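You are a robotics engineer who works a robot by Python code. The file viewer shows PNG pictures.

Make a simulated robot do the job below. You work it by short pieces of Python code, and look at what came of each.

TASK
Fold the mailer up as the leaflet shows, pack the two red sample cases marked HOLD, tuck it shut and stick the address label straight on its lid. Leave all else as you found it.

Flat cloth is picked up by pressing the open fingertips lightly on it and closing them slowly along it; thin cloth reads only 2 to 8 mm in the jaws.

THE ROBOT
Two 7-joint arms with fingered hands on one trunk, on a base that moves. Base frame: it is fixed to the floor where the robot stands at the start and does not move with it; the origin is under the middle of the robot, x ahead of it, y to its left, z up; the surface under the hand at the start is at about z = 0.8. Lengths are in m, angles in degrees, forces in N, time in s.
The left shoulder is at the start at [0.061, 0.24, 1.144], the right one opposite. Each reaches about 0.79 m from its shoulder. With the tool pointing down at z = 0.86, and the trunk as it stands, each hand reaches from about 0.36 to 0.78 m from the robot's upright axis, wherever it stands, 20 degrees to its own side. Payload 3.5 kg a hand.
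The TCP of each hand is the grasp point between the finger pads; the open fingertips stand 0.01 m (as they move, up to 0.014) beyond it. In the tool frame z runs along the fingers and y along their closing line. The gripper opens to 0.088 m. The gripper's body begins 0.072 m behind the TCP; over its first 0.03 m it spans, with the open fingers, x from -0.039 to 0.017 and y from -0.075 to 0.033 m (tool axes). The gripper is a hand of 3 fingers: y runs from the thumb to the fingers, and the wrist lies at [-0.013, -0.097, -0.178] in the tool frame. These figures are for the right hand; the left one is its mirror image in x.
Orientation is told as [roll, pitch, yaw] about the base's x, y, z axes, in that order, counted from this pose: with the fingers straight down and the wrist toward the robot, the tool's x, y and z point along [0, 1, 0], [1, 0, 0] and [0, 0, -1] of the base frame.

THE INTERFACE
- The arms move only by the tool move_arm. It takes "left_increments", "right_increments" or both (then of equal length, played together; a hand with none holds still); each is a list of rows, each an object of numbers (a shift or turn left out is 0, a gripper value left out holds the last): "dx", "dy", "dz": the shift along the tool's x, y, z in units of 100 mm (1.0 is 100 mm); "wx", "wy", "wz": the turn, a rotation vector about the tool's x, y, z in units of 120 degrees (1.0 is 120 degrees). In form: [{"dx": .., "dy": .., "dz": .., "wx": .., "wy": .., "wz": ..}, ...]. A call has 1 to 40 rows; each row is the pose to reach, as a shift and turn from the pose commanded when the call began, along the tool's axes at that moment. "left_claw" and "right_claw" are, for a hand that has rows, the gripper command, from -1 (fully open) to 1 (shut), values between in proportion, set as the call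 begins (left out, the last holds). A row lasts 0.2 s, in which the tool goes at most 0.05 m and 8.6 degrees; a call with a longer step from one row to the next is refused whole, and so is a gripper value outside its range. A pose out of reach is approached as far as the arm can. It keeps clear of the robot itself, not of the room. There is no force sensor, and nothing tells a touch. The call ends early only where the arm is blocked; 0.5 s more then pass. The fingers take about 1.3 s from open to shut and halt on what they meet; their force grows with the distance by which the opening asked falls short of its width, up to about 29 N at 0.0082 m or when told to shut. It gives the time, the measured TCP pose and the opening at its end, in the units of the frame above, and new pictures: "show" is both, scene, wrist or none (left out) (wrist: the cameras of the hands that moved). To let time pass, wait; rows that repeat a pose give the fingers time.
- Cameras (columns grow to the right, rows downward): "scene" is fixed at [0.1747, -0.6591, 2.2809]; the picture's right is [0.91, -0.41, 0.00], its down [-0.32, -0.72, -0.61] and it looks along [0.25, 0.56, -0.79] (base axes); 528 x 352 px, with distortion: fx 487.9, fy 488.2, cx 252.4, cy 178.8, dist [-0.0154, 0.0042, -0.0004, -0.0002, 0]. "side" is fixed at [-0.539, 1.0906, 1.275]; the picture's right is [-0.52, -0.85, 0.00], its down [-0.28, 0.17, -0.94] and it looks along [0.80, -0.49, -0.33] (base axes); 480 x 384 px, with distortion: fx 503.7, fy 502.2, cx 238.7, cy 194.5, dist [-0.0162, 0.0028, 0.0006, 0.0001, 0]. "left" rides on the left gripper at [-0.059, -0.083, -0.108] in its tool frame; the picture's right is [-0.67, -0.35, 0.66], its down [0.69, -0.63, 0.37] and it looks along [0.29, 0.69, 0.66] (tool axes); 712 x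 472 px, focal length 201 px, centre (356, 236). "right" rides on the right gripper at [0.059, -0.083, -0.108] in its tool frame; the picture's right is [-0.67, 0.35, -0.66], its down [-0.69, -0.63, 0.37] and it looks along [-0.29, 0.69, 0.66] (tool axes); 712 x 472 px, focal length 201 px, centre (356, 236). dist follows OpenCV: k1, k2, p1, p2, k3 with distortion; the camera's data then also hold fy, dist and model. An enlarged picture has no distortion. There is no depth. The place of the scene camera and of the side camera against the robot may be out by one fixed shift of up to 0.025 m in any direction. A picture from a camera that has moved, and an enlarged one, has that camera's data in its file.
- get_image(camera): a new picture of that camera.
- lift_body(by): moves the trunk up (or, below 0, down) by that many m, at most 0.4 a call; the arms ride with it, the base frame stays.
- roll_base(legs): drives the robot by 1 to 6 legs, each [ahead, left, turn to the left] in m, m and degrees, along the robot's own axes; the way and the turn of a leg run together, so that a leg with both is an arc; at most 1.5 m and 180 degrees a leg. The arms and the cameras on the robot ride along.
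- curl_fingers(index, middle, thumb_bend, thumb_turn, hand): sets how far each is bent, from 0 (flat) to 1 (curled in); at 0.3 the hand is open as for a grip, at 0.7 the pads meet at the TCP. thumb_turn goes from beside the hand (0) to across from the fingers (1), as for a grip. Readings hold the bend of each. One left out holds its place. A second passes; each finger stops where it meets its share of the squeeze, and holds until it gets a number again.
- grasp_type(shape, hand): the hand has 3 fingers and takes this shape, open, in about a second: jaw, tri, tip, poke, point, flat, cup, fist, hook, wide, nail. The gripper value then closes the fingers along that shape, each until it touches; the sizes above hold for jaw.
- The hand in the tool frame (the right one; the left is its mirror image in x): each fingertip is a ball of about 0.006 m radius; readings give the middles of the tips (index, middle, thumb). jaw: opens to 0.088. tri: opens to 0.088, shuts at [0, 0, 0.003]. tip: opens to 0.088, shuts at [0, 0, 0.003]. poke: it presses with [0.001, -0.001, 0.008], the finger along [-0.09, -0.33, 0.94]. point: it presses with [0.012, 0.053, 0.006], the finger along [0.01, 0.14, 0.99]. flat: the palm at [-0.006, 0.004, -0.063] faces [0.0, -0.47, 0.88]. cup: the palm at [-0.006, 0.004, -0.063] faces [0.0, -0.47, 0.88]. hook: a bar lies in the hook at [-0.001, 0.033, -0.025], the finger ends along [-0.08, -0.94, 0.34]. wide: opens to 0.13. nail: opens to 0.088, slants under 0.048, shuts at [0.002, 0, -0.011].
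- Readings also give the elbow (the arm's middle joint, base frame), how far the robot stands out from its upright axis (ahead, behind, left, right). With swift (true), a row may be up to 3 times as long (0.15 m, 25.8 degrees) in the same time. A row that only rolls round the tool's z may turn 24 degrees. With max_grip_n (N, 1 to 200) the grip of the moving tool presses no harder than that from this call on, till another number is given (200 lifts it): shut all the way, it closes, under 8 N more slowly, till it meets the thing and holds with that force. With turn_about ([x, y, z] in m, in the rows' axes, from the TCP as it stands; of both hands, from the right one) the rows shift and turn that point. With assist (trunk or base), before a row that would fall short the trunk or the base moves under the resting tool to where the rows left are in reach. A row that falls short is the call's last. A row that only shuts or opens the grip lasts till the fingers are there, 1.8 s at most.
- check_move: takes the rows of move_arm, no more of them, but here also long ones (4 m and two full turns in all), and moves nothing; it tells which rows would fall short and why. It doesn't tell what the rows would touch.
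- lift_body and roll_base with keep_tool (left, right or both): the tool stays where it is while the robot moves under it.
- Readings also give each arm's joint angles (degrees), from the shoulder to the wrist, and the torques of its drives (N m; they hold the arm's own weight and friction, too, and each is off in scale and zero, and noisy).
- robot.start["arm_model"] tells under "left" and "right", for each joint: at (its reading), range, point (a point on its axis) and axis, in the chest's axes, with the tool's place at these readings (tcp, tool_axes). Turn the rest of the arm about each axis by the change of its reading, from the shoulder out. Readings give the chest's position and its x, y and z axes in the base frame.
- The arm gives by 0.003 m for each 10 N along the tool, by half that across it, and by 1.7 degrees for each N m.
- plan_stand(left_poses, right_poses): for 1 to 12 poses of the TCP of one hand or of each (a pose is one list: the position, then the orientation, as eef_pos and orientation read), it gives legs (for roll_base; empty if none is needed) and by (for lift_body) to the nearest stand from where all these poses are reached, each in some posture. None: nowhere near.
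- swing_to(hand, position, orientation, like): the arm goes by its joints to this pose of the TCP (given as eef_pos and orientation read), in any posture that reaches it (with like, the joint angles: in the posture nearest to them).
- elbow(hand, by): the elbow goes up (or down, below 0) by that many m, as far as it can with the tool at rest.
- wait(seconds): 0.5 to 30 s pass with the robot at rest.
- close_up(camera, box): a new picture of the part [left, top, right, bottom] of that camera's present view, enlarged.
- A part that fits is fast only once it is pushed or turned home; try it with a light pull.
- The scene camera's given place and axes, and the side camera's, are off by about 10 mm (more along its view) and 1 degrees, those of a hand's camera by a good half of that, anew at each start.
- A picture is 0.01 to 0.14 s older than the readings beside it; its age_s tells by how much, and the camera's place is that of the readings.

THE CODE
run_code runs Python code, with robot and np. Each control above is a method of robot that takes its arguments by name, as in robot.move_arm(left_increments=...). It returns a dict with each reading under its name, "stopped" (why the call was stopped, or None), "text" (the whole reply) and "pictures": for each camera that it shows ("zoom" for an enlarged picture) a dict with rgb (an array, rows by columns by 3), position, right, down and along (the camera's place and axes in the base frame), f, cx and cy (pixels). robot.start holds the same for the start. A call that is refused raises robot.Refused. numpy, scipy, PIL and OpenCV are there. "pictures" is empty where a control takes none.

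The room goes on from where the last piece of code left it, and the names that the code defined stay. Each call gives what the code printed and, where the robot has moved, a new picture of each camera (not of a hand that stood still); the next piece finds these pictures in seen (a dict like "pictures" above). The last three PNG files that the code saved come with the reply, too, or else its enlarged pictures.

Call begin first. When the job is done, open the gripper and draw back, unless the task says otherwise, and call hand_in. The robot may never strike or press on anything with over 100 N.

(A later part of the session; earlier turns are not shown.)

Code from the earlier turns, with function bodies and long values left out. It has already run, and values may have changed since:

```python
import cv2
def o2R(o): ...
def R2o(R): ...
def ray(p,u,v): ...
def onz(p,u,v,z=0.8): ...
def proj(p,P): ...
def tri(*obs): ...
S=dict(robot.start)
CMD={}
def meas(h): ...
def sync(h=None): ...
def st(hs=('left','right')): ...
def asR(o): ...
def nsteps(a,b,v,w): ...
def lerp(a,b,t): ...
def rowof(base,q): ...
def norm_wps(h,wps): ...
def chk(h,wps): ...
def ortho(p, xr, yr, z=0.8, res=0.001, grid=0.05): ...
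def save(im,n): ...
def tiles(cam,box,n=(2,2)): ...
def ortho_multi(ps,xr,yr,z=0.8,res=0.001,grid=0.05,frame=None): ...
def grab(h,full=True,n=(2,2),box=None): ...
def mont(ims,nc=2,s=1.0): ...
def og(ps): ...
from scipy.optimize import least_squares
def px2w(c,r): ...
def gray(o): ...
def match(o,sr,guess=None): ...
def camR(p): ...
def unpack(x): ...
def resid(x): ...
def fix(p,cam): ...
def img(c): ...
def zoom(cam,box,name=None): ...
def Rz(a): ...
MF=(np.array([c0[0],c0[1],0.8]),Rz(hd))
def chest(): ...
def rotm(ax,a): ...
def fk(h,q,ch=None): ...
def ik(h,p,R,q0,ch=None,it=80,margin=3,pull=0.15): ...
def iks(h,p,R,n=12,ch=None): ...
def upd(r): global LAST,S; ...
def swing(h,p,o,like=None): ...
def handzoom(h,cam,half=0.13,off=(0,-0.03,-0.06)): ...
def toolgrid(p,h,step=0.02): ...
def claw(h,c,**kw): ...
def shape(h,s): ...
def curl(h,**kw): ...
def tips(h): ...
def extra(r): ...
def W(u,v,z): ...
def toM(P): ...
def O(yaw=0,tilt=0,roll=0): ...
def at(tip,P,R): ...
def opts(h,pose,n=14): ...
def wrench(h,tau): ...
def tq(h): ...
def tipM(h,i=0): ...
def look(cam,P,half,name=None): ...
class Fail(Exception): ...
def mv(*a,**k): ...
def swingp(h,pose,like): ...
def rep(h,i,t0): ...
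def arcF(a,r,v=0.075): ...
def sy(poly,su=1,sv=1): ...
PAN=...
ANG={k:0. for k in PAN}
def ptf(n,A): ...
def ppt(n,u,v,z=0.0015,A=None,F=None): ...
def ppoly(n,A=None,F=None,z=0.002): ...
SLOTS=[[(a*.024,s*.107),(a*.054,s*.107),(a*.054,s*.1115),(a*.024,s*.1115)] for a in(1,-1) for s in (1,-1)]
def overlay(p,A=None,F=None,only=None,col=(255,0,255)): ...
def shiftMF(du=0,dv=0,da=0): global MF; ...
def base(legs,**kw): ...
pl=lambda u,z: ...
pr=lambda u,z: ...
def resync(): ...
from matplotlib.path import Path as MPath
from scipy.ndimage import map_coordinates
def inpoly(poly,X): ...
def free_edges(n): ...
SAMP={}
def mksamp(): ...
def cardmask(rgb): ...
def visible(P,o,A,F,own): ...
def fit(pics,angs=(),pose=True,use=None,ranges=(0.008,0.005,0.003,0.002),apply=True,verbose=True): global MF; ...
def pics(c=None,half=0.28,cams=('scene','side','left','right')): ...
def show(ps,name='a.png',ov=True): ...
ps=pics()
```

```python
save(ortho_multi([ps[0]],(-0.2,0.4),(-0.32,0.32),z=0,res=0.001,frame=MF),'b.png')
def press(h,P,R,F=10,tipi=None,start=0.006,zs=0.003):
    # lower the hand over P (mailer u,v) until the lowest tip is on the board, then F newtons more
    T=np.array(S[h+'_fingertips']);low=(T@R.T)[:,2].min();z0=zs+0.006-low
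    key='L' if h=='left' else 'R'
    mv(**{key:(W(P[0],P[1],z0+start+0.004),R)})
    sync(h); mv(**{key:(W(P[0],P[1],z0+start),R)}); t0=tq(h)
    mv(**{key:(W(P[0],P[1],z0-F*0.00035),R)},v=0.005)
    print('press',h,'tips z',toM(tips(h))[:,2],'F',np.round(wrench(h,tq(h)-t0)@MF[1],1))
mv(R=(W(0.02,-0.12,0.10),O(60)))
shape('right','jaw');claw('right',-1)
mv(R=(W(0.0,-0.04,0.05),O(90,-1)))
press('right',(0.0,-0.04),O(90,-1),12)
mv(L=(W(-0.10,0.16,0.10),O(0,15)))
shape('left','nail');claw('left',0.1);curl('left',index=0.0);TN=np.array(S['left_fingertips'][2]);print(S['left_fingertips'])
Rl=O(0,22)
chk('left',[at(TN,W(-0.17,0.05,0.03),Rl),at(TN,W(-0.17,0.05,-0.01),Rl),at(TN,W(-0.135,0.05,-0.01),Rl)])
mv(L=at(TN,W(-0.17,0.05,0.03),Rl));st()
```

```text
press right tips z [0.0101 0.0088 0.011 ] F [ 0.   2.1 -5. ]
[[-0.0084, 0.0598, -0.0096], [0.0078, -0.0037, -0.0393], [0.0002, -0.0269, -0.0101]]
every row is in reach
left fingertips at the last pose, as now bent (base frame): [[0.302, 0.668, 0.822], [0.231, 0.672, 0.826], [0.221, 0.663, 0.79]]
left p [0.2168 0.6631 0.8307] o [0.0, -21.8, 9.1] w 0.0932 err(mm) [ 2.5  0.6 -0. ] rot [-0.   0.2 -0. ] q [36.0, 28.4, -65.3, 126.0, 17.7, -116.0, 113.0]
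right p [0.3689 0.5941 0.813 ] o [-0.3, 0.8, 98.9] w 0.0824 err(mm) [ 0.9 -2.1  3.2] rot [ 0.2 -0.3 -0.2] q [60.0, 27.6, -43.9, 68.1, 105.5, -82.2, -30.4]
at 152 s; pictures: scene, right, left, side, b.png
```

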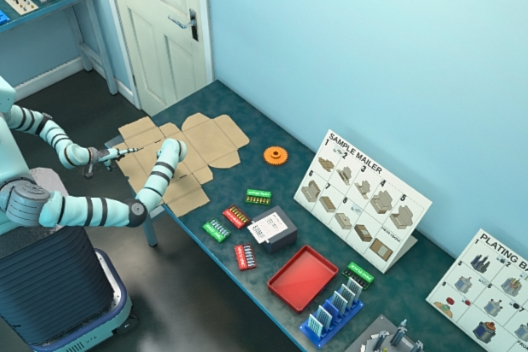

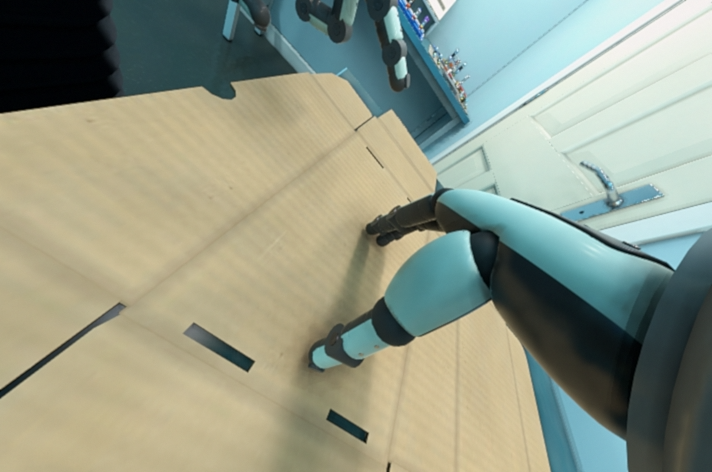

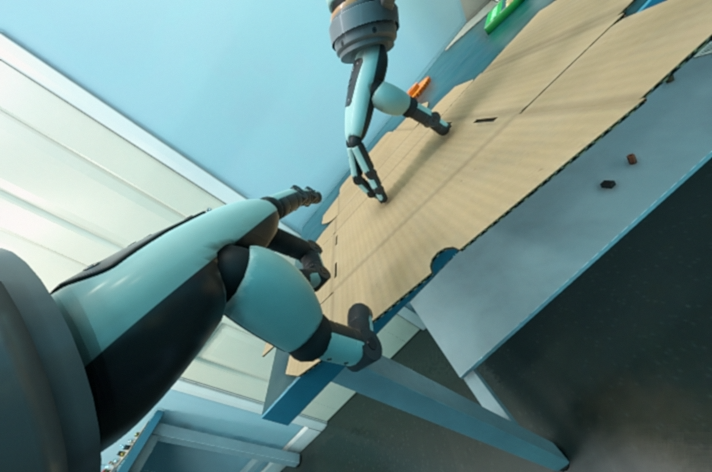

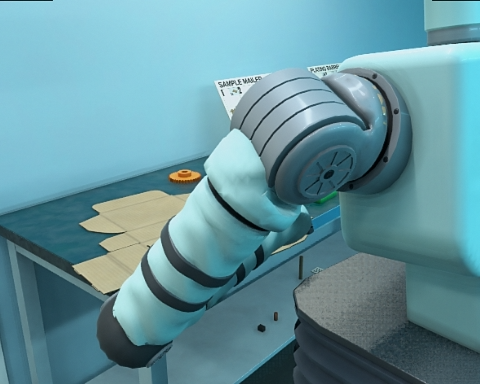

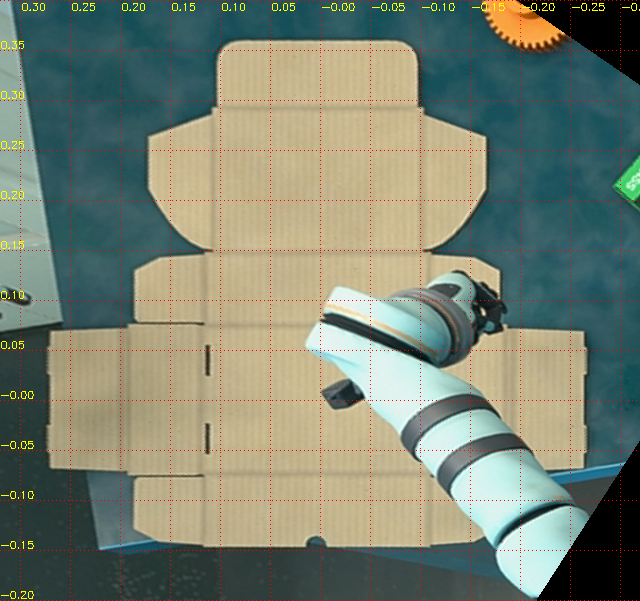

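```python
curl('left',index=0.0)
p,R=CMD['right'];mv(R=(p-[0,0,0.002],R))
def wallF(a,r=0.064,v=0.05,off=0.0075):
    a=np.radians(a);return W(-0.074-r*np.cos(a)-off*np.sin(a),v,0.0015+r*np.sin(a)-off*np.cos(a))
sync('left')
mv(L=[at(TN,W(-0.165,0.05,-0.011),Rl),at(TN,W(-0.138,0.05,-0.011),Rl)],v=0.012); t0=tq('left');rep('left',2,t0)
ims=[]
for a in (5,10,20,30,45):
    mv(L=at(TN,wallF(a),Rl),v=0.008); rep('left',2,t0)
ANG['F']=45
ps=pics();fit(ps,['F']);show(ps)
```

```text
[-0.1388  0.0497 -0.012 ] [0.0002, -0.0269, -0.0101] F [0. 0. 0.]
[-0.1389  0.049   0.0003] [-0.0002, -0.0265, -0.011] F [-1.2  2.2  1.5]
[-0.1381  0.0498  0.0046] [-0.0002, -0.0265, -0.011] F [ 1.  -0.7  1.4]
[-0.1387  0.047   0.0155] [-0.0015, -0.0275, -0.011] F [ 1.7 -1.   2.6]
[-0.1363  0.0472  0.0269] [-0.0015, -0.0275, -0.011] F [ 2.6 -1.   3.6]
[-0.1278  0.0479  0.0401] [-0.0015, -0.0273, -0.0097] F [ 3.5 -0.5  3.2]
fit d(mm,deg) [ 1.2  1.2 -0.2] {'F': 40.6} n 813 med 0.87
at 160 s; pictures: scene, left, side, a.png
```

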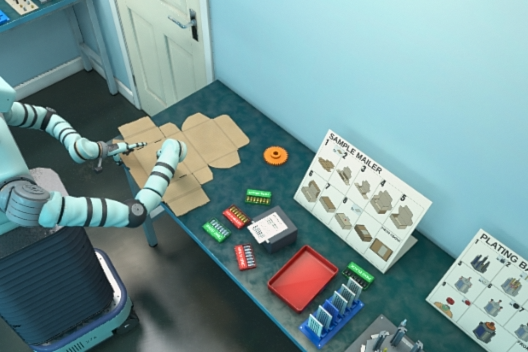

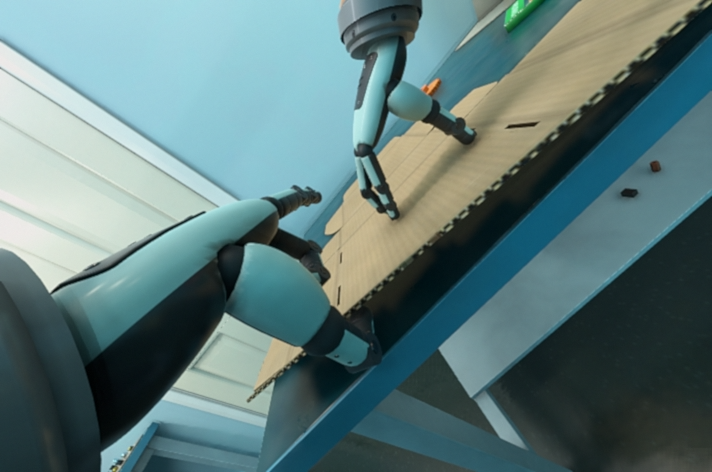

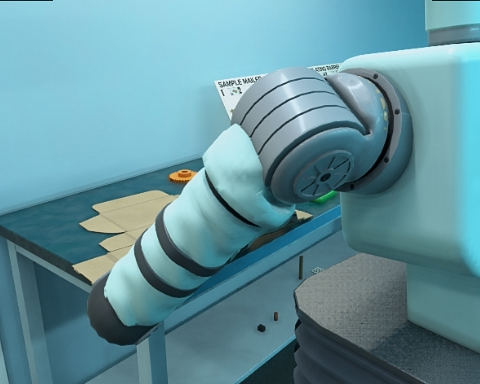

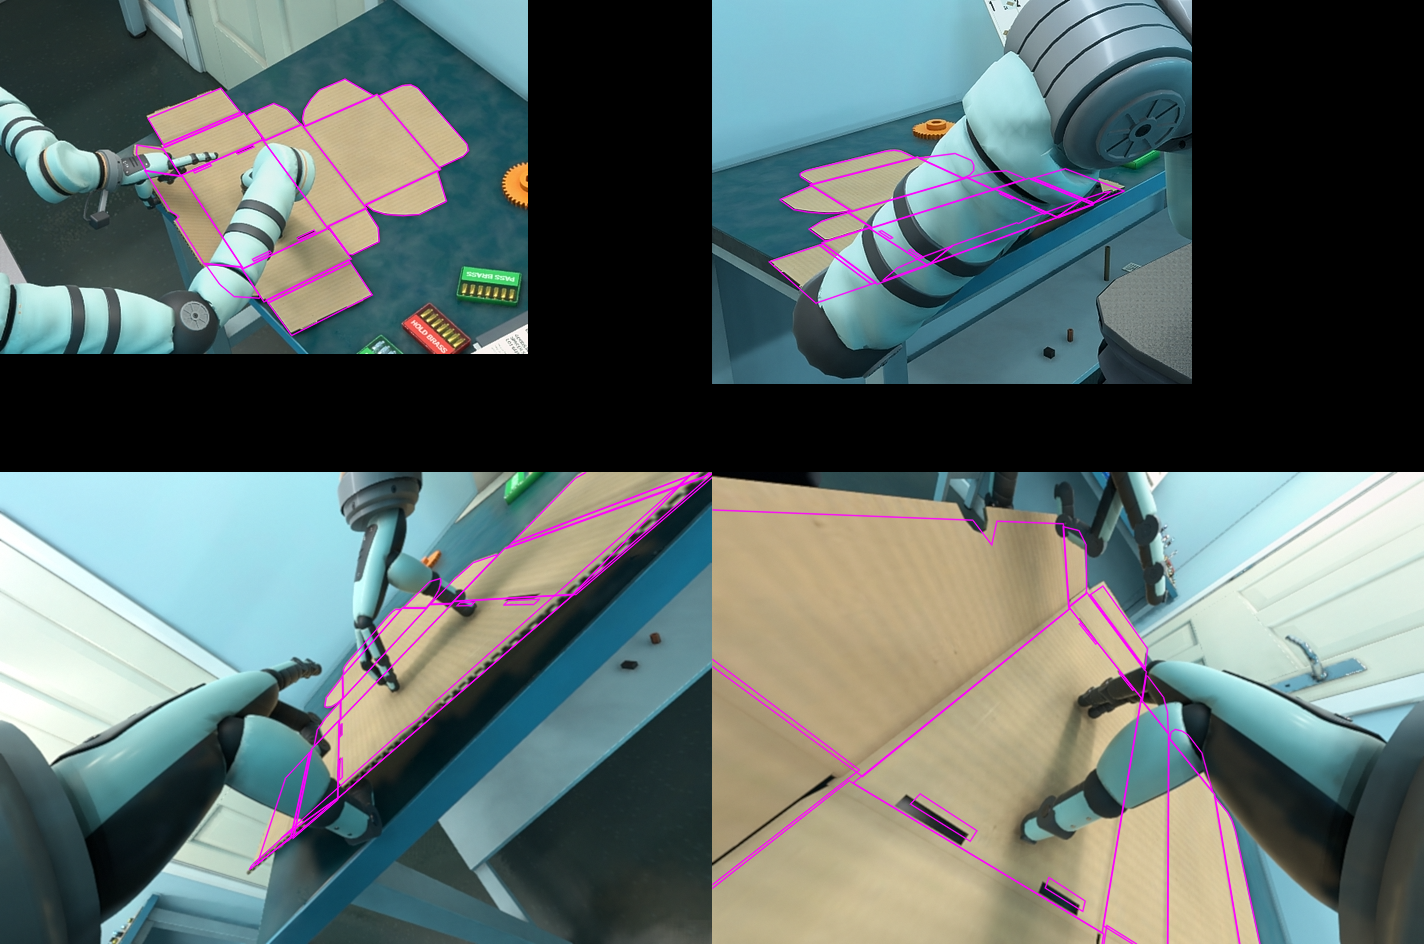

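```python
p,R=CMD['right'];mv(R=(p-[0,0,0.002],R))
for a in (60,75,85,95):
    mv(L=at(TN,wallF(a),Rl),v=0.008); rep('left',2,t0)
ANG['F']=92
ps=pics();fit(ps,['F'],pose=False);show(ps,'a.png')
mv(L=[at(TN,wallF(a,off=0.01),Rl) for a in (80,65,50,35)],v=0.008)
ps=pics()
def scan(ps,n,lo,hi,step=2,use=None):
    best=[]
    pre=[(p,cv2.GaussianBlur(p['rgb'][...,0].astype(np.float32),(0,0),1.2)) for p in ps]
    for a in np.arange(lo,hi,step):
        A=dict(ANG);A[n]=a;s=0
        for k in (use or [n]):
            sp=SAMP[k];R,t=ptf(k,A);P=MF[0]+(np.c_[sp[:,:2],np.full(len(sp),.0015)]@R.T+t)@MF[1].T;Tn=np.c_[sp[:,2:],np.zeros(len(sp))]@R.T@MF[1].T
            for p,G in pre:
                H,Wd=G.shape;dep=(P-p['position'])@p['along'];u=proj(p,P);tn=proj(p,P+Tn*.001)-u;tn/=np.linalg.norm(tn,axis=1)[:,None]+1e-9;nn=np.c_[-tn[:,1],tn[:,0]]
                w=np.maximum(2,0.002*p['f']/np.maximum(dep,.03))[:,None]
                ok=(dep>.03)&(u[:,0]>4)&(u[:,0]<Wd-4)&(u[:,1]>4)&(u[:,1]<H-4)&visible(P,np.array(p['position']),A,MF,k)
                f=lambda U:map_coordinates(G,[U[:,1],U[:,0]],order=1,mode='nearest')
                s+=(np.minimum(np.abs(f(u+nn*w)-f(u-nn*w)),60)*ok).sum()
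        best.append((s,a))
    best.sort(reverse=True);print('scan',n,[(round(a),round(s)) for s,a in best[:4]]);ANG[n]=float(best[0][1])
scan(ps,'F',20,100,use=['F','eFL','eFR']);fit(ps,['F']);show(ps,'b.png')
```

```text
[-0.1163  0.0473  0.0515] [-0.0004, -0.029, -0.0102] F [6.5 0.  3. ]
[-0.1021  0.0486  0.0592] [-0.0004, -0.029, -0.0102] F [ 6.7 -0.5  3.1]
[-0.0908  0.0494  0.0646] [-0.001, -0.0279, -0.0106] F [ 9.5 -1.3  1.2]
[-0.0801  0.0481  0.0679] [-0.001, -0.0279, -0.0106] F [ 8.  -0.2  2. ]
fit d(mm,deg) [0. 0. 0.] {'F': 90.7} n 768 med 0.78
scan F [(48, 8205), (46, 7710), (50, 7562), (52, 5839)]
fit d(mm,deg) [-0.5 -0.6  0. ] {'F': 48.0} n 823 med 0.77
at 167 s; pictures: scene, right, left, side, a.png, b.png
```

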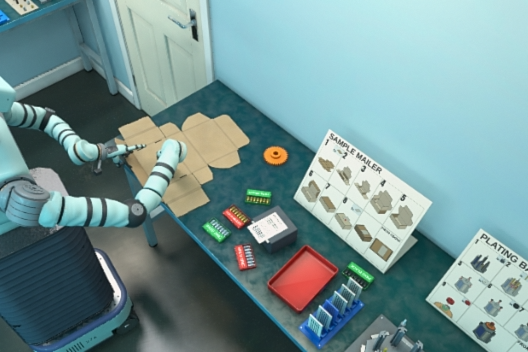

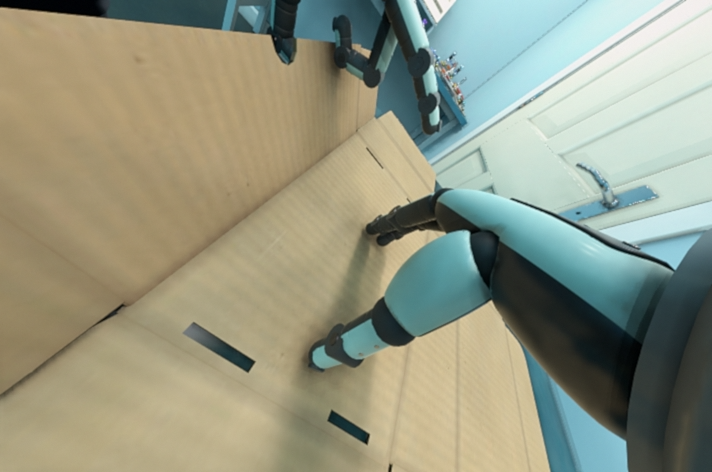

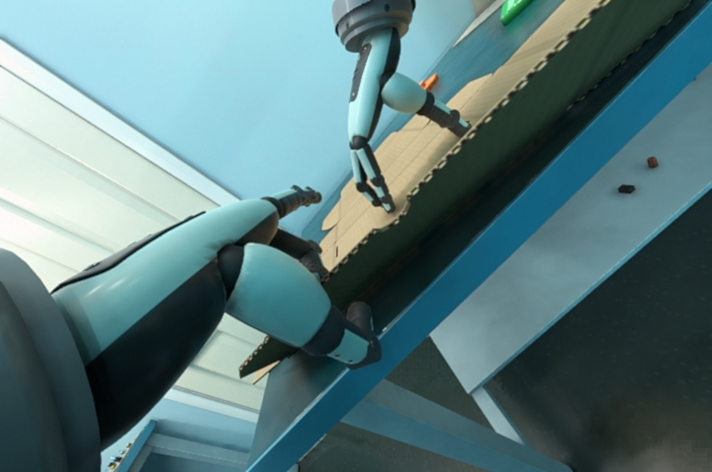

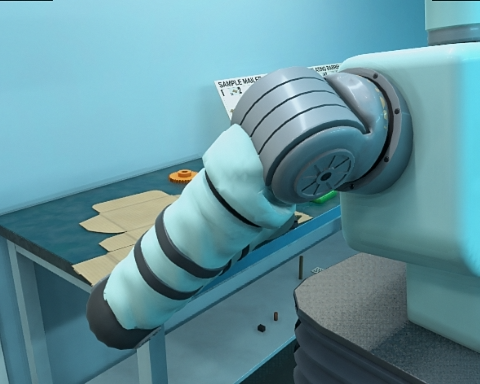

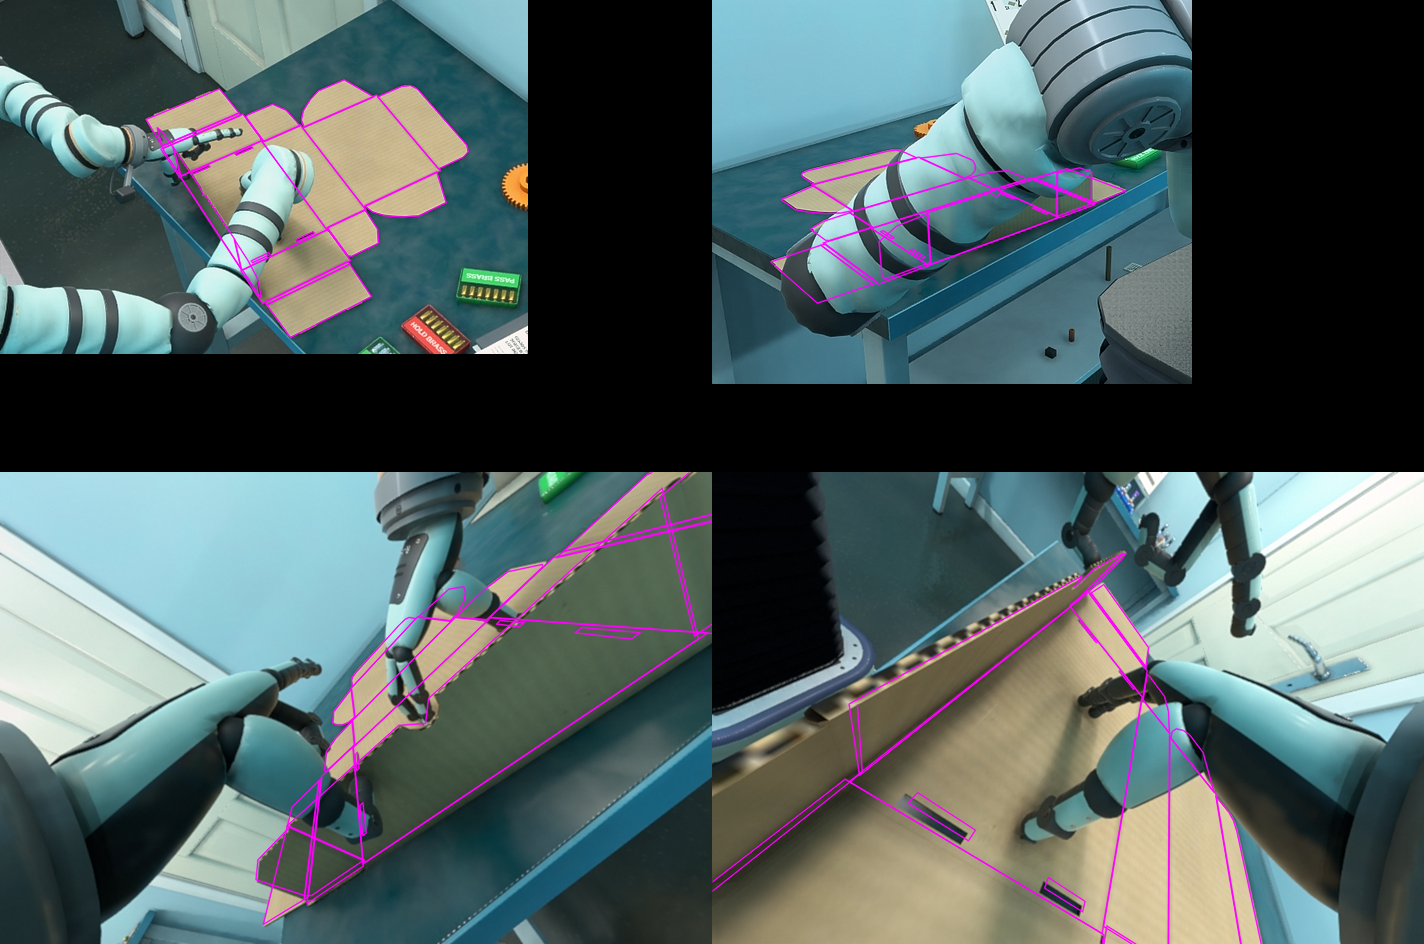

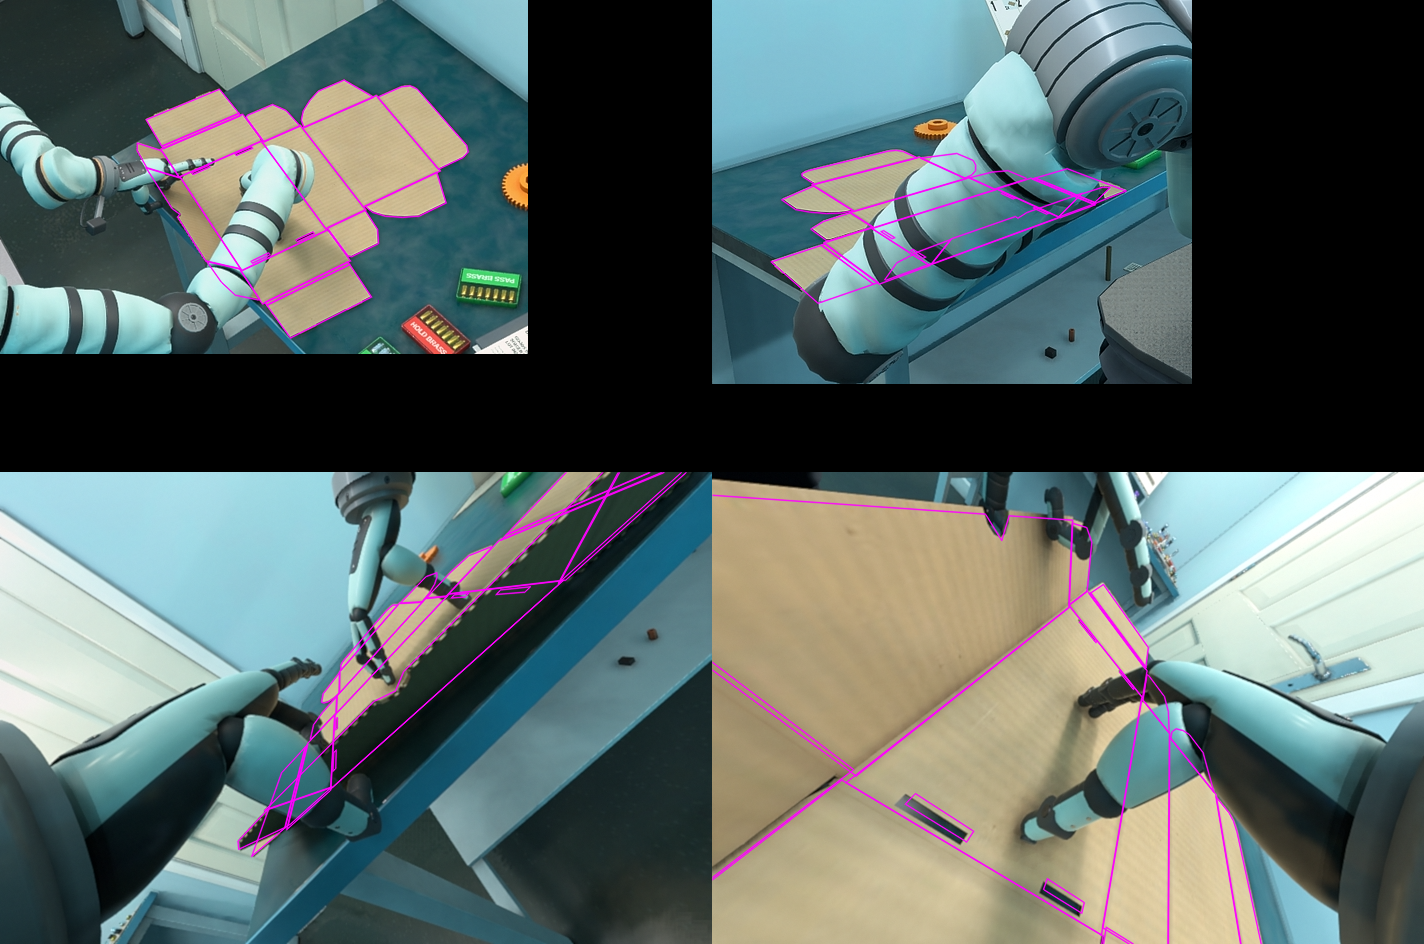

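```python
upd(robot.wait(seconds=10))
ps=pics();fit(ps,['F'])
mv(R=[(W(0.0,-0.04,0.025),O(90,-1)),(W(0.03,-0.05,0.025),O(90,-1))])
press('right',(0.03,-0.05),O(90,-1),20)
mv(L=at(TN,wallF(35,v=0.06,off=0.01),Rl)); t0=tq('left')
for a in (55,70,90,105,120,132):
    mv(L=at(TN,wallF(a,v=0.06),Rl),v=0.008); print(a,end=' ');rep('left',2,t0)
ANG['F']=128
ps=pics();fit(ps,['F']);show(ps,'a.png')
mv(L=[at(TN,wallF(a,v=0.06,off=0.01),Rl) for a in (120,105,90,75,60,50)],v=0.008)
ps=pics();scan(ps,'F',40,110,use=['F','eFL','eFR']);fit(ps,['F']);show(ps,'b.png')
```

```text
fit d(mm,deg) [ 0.  -0.2  0. ] {'F': 48.2} n 814 med 0.78
press right tips z [0.0098 0.0088 0.0096] F [ -2.2   1.  -11.7]
55 [-0.1184  0.0588  0.0513] [-0.0009, -0.0259, -0.0103] F [ 1.5 -1.4  0.9]
70 [-0.1053  0.0605  0.0584] [-0.0005, -0.0273, -0.0108] F [ 2.9 -0.   2.4]
90 [-0.0843  0.0587  0.0658] [-0.0005, -0.0273, -0.0108] F [ 7.4 -0.5  2.2]
105 [-0.068   0.0604  0.0663] [-0.0005, -0.0273, -0.0108] F [ 7.1 -0.4  2.3]
120 [-0.0523  0.0605  0.0614] [-0.0005, -0.0273, -0.0108] F [ 9.5 -0.9  1.7]
132 [-0.0404  0.0593  0.0552] [-0.0005, -0.0273, -0.0108] F [11.2 -1.3  0.1]
fit d(mm,deg) [-0.3 -0.  -0. ] {'F': 128.7} n 776 med 0.77
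scan F [(80, 8504), (82, 8264), (84, 7486), (78, 7162)]
fit d(mm,deg) [ 0.4  0.3 -0.1] {'F': 82.4} n 785 med 0.79
at 192 s; pictures: scene, right, left, side, a.png, b.png
```

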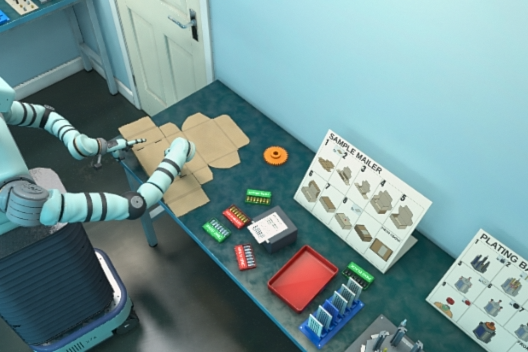

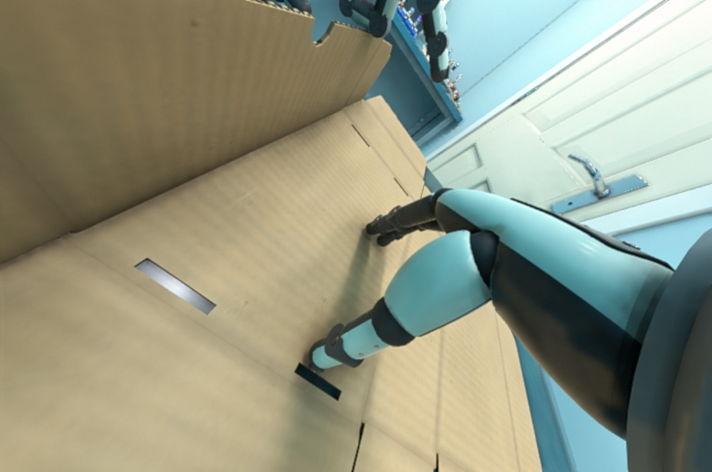

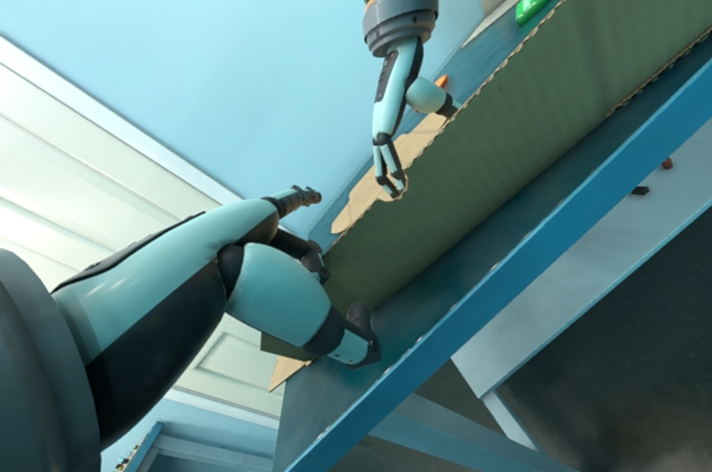

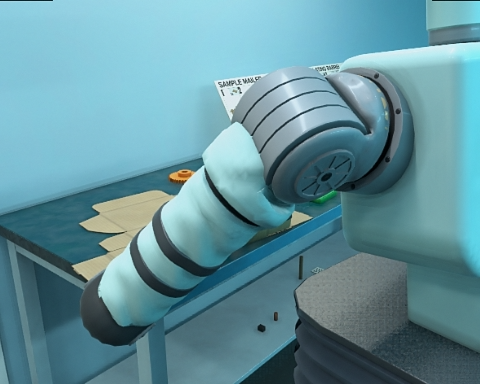

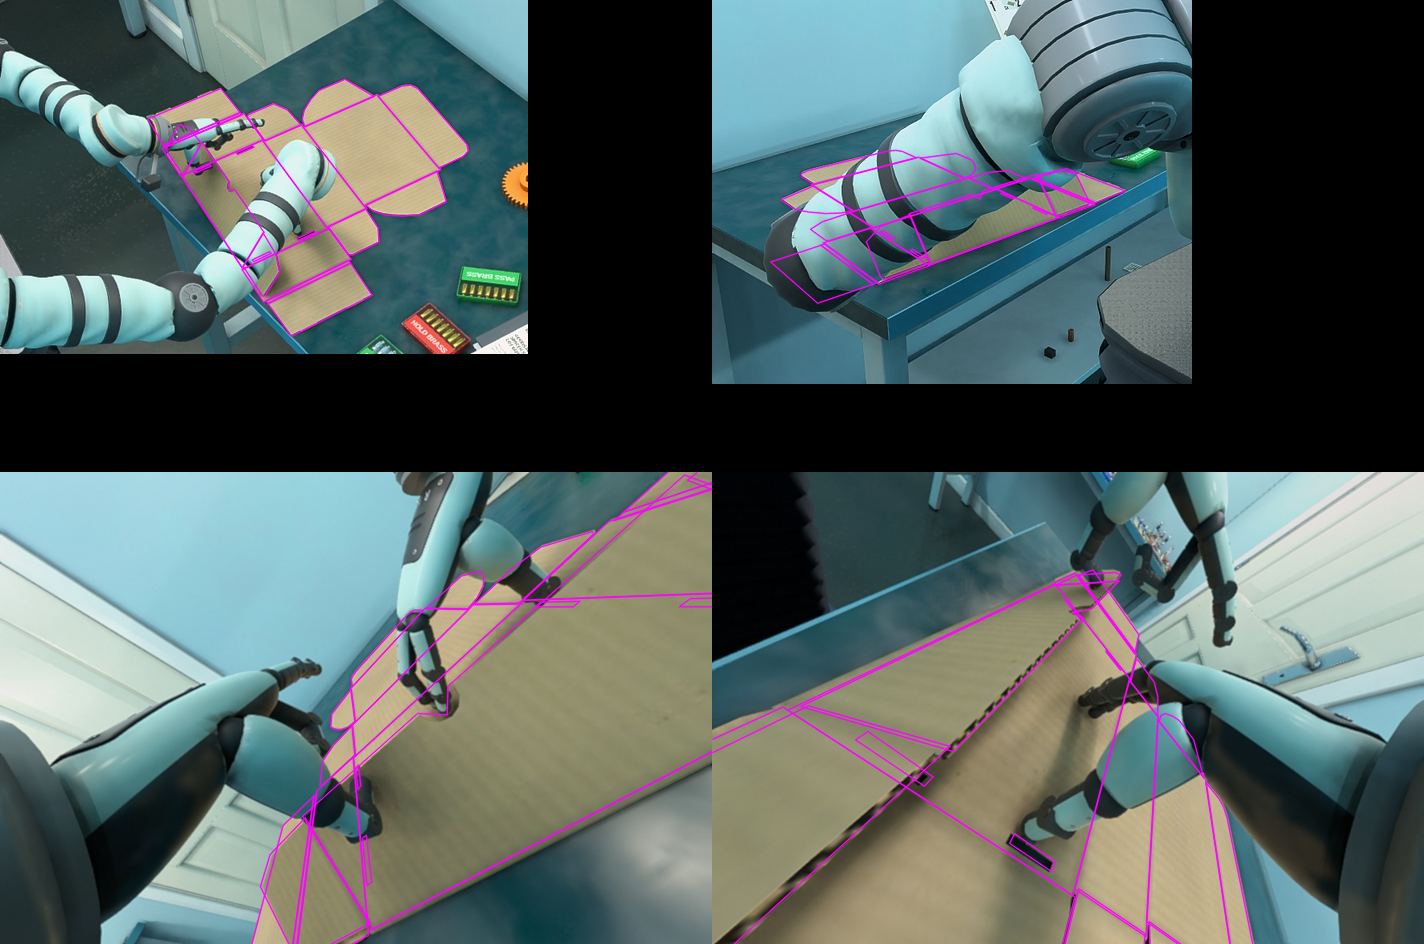

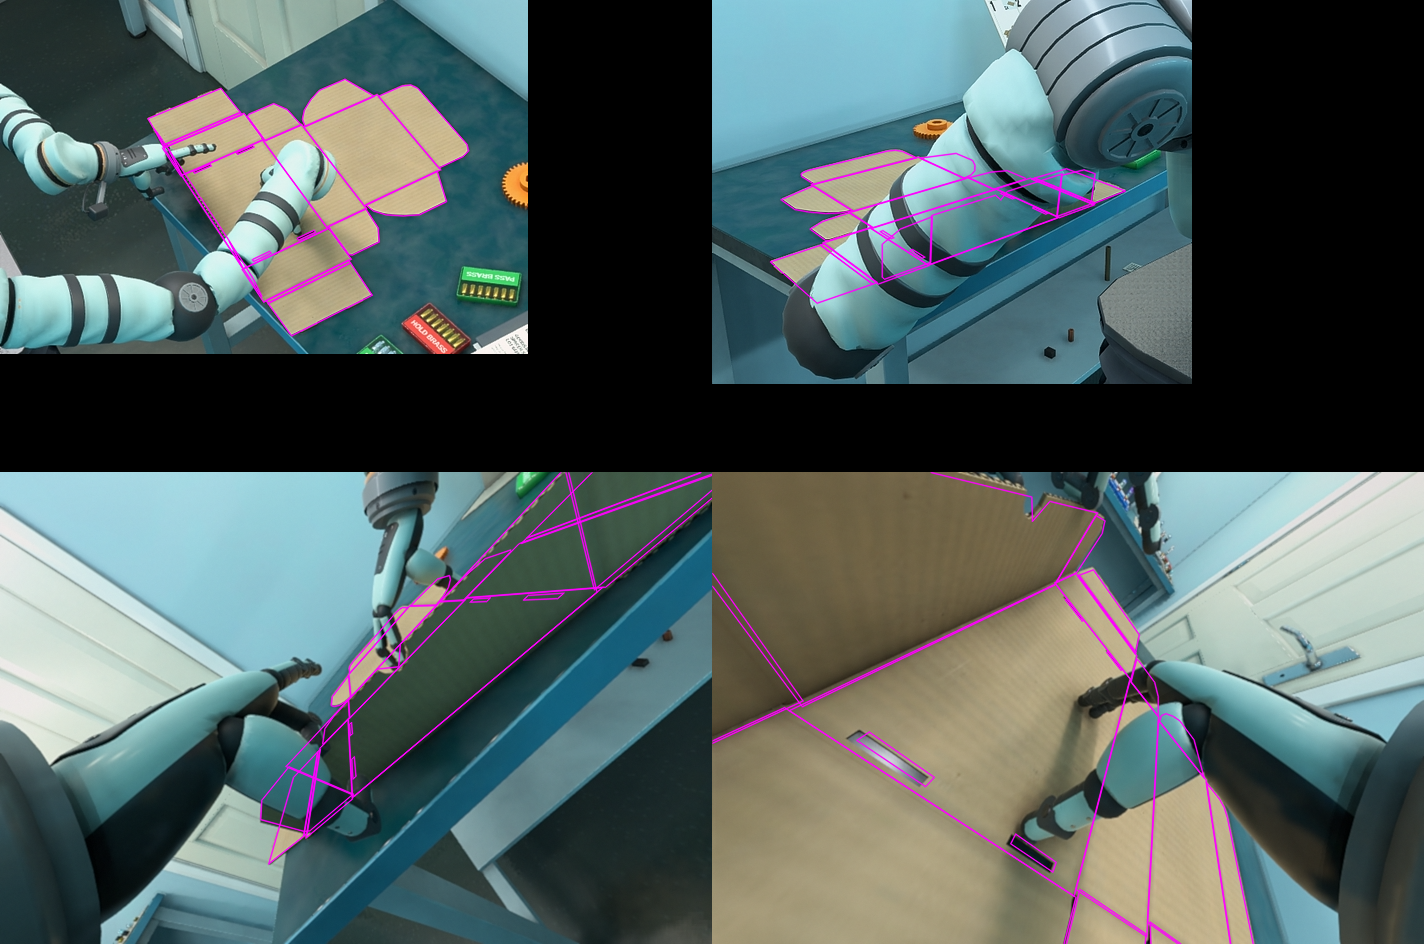

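```python
mv(L=[at(TN,wallF(a,v=0.06),Rl) for a in (75,90,105,120,132,139)],v=0.008)
ANG['F']=135
ps=pics();fit(ps,['F'])
mv(L=[at(TN,wallF(a,v=0.06,off=0.01),Rl) for a in (120,105,90,75,60)],v=0.008)
ps=pics();scan(ps,'F',70,110,use=['F','eFL','eFR']);fit(ps,['F','eFL','eFR']);show(ps,'b.png')
```

```text
fit d(mm,deg) [-0.   0.2 -0. ] {'F': 133.7} n 763 med 0.78
scan F [(90, 8064), (92, 6866), (88, 6738), (94, 6143)]
fit d(mm,deg) [-0.1 -0.2  0. ] {'F': 90.6, 'eFL': -2.4, 'eFR': 1.2} n 772 med 0.8
at 199 s; pictures: scene, left, side, b.png
```

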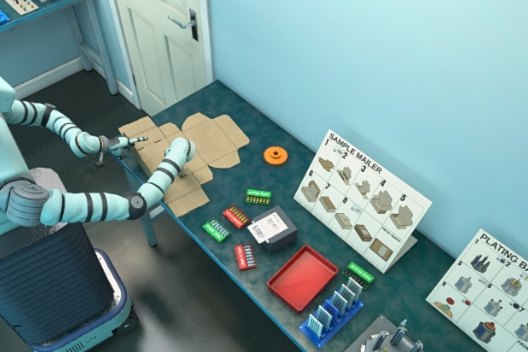

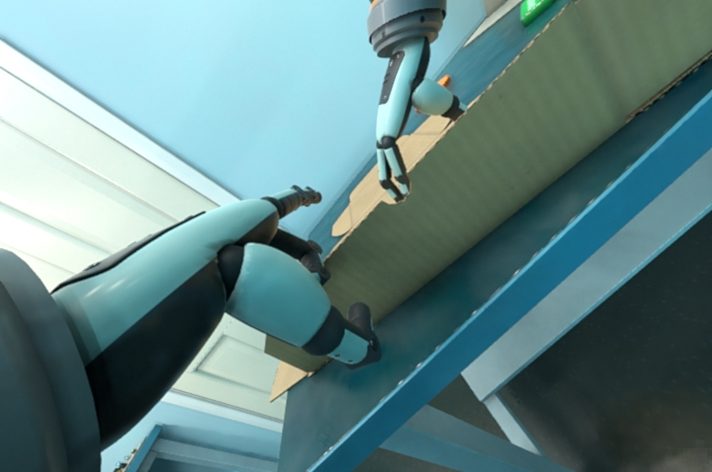

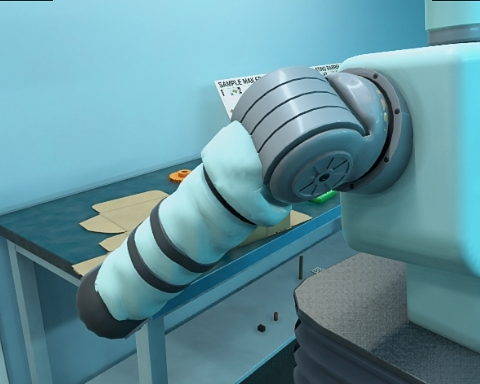

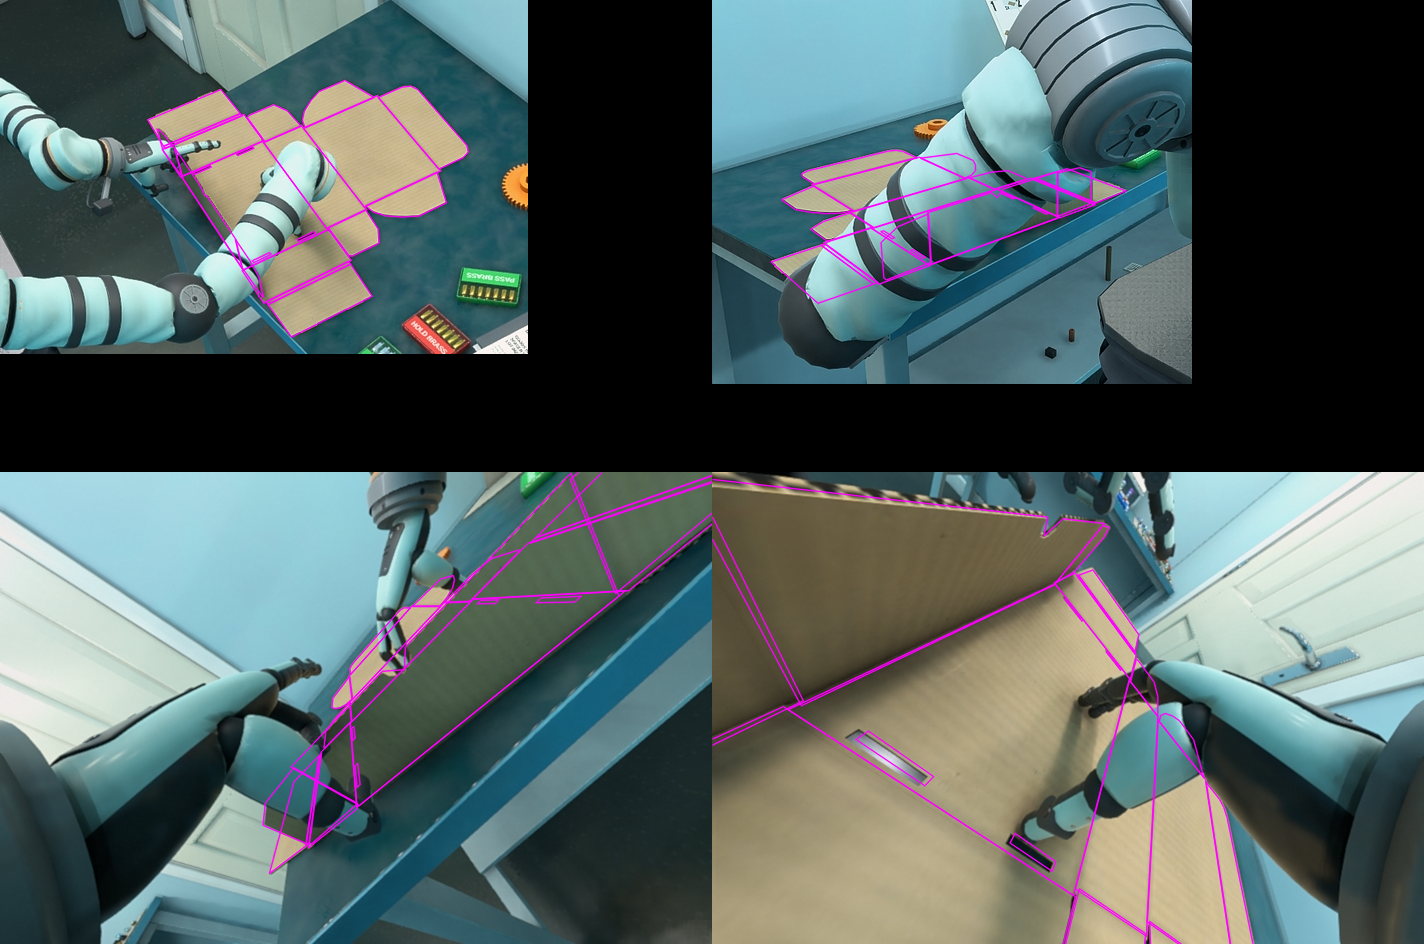

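```python
def capsule(a,b,r,name,st=0.006):
    a=np.array(a,float);b=np.array(b,float);n=max(2,int(np.linalg.norm(b-a)/st)+1)
    return [(a+(b-a)*t,r,name) for t in np.linspace(0,1,n)]
def arcpts(a,b,Ltot,side,r0,r1,name):
    a=np.array(a,float);b=np.array(b,float);c=np.linalg.norm(b-a);d=(b-a)/c
    nrm=np.array([0,d[2],-d[1]])*side;nrm/=np.linalg.norm(nrm)
    from scipy.optimize import brentq
    th=brentq(lambda t:np.sin(t)/t-min(c/Ltot,0.9999),1e-4,3.1);Rr=c/2/np.sin(th);out=[]
    for t in np.linspace(0,1,13):
        ang=(2*t-1)*th;out.append(((a+b)/2+d*Rr*np.sin(ang)+nrm*Rr*(np.cos(ang)-np.cos(th)),r0+(r1-r0)*min(1,t*1.8) if t<1 else 0.006,name+('tip' if t==1 else '')))
    return out
def handmodel(h,T=None):
    T=np.array(S[h+'_fingertips'] if T is None else T,float).copy();m=np.array([1,1,1.]) if h=='right' else np.array([-1,1,1.]);T=T*m
    L=capsule((-.0127,-.068,-.139),(-.0127,-.097,-.178),.036,'wrist',.015)
    for a in np.linspace(0,2*np.pi,12,endpoint=False): L.append((np.array([-.0127,-.054,-.121])+.026*(np.cos(a)*np.array([1,0,0])+np.sin(a)*np.array([0,.8,-.6])),.011,'flange'))
    L+=[(np.array([.062,-.092,-.116]),.023,'cam')]+capsule((.015,-.07,-.115),(.055,-.088,-.115),.009,'cam',.01)
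    L+=capsule((.003,-.035,-.098),(.007,.018,-.066),.014,'palm',.01)+capsule((-.012,-.035,-.098),(-.009,.02,-.069),.014,'palm',.01)
    L+=arcpts((.009,.024,-.060),T[0],.074,1,.0075,.0068,'index')+arcpts((-.009,.028,-.064),T[1],.078,1,.0075,.0068,'middle')+arcpts((.005,-.03,-.075),T[2],.081,-1,.013,.007,'thumb')
    return np.array([l[0]*m for l in L]),np.array([l[1] for l in L]),[l[2] for l in L]
def polydist(poly,X):
    P=np.array(poly);Q=np.roll(P,-1,0);D=Q-P
    t=np.clip(((X[:,None,:2]-P)*D).sum(2)/(D*D).sum(1),0,1);d=np.linalg.norm(X[:,None,:2]-(P+t[...,None]*D),axis=2).min(1)
    d[inpoly(list(poly),X[:,:2])]=0
    return np.hypot(d,X[:,2]-0.0015)-0.0015
def clear(h,pose,A=None,T=None,thr=0.008,F=None,hm=None,table=True):
    A=A or ANG;F=F or MF;P,r,nm=hm or handmodel(h,T);Pw=P@pose[1].T+pose[0];Pm=(Pw-F[0])@F[1];out=[]
    for n in PAN:
        R,t=ptf(n,A);d=polydist(PAN[n][3],(Pm-t)@R)-r
        seen_={}
        for i in np.where(d<thr)[0]: seen_[nm[i]]=min(seen_.get(nm[i],1),d[i])
        out+=['%s-%s %.0f'%(k,n,v*1000) for k,v in seen_.items()]
    if table:
        d=Pw[:,2]-0.8-r;i=d.argmin()
        if d[i]<thr: out.append('%s-table %.0f'%(nm[i],d[i]*1000))
    return out
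def hh(pl,pr,Tl=None,Tr=None):
    a,ra,na=handmodel('left',Tl);b,rb,nb=handmodel('right',Tr);a=a@pl[1].T+pl[0];b=b@pr[1].T+pr[0]
    d=np.linalg.norm(a[:,None]-b[None],axis=2)-ra[:,None]-rb[None];i,j=np.unravel_index(d.argmin(),d.shape);return round(d[i,j]*1000),na[i],nb[j]
def drawhand(im,p,h,pose=None,T=None):
    pose=pose or meas(h);P,r,nm=handmodel(h,T);P=P@pose[1].T+pose[0];u=proj(p,P);d=(P-p['position'])@p['along']
    for k in range(len(P)):
        if d[k]>0.03: cv2.circle(im,(int(u[k,0]),int(u[k,1])),int(r[k]*p['f']/d[k]),(255,255,0),1)
    return im
print(clear('left',meas('left')))
mv(L=[at(TN,W(-0.13,0.06,0.075),Rl),(W(-0.05,0.22,0.16),O(-20,10))],R=(W(0.03,-0.05,0.13),O(80)))
ANG['eFL']=ANG['eFR']=0
ps=pics();fit(ps,['F']);show(ps,'b.png')
z=look('left',meas('right')[0]+[0,0,0.06],0.13);z2=look('scene',meas('left')[0]+[-0.04,0,0.06],0.13)
save(mont([drawhand(z['rgb'].copy(),z,'right'),drawhand(z2['rgb'].copy(),z2,'left')]),'a.png')
```

```text
['middle-F 5']
fit d(mm,deg) [-0.2 -0.1  0. ] {'F': 93.0} n 1037 med 0.78
at 201 s; pictures: scene, right, left, side, b.png, a.png
```

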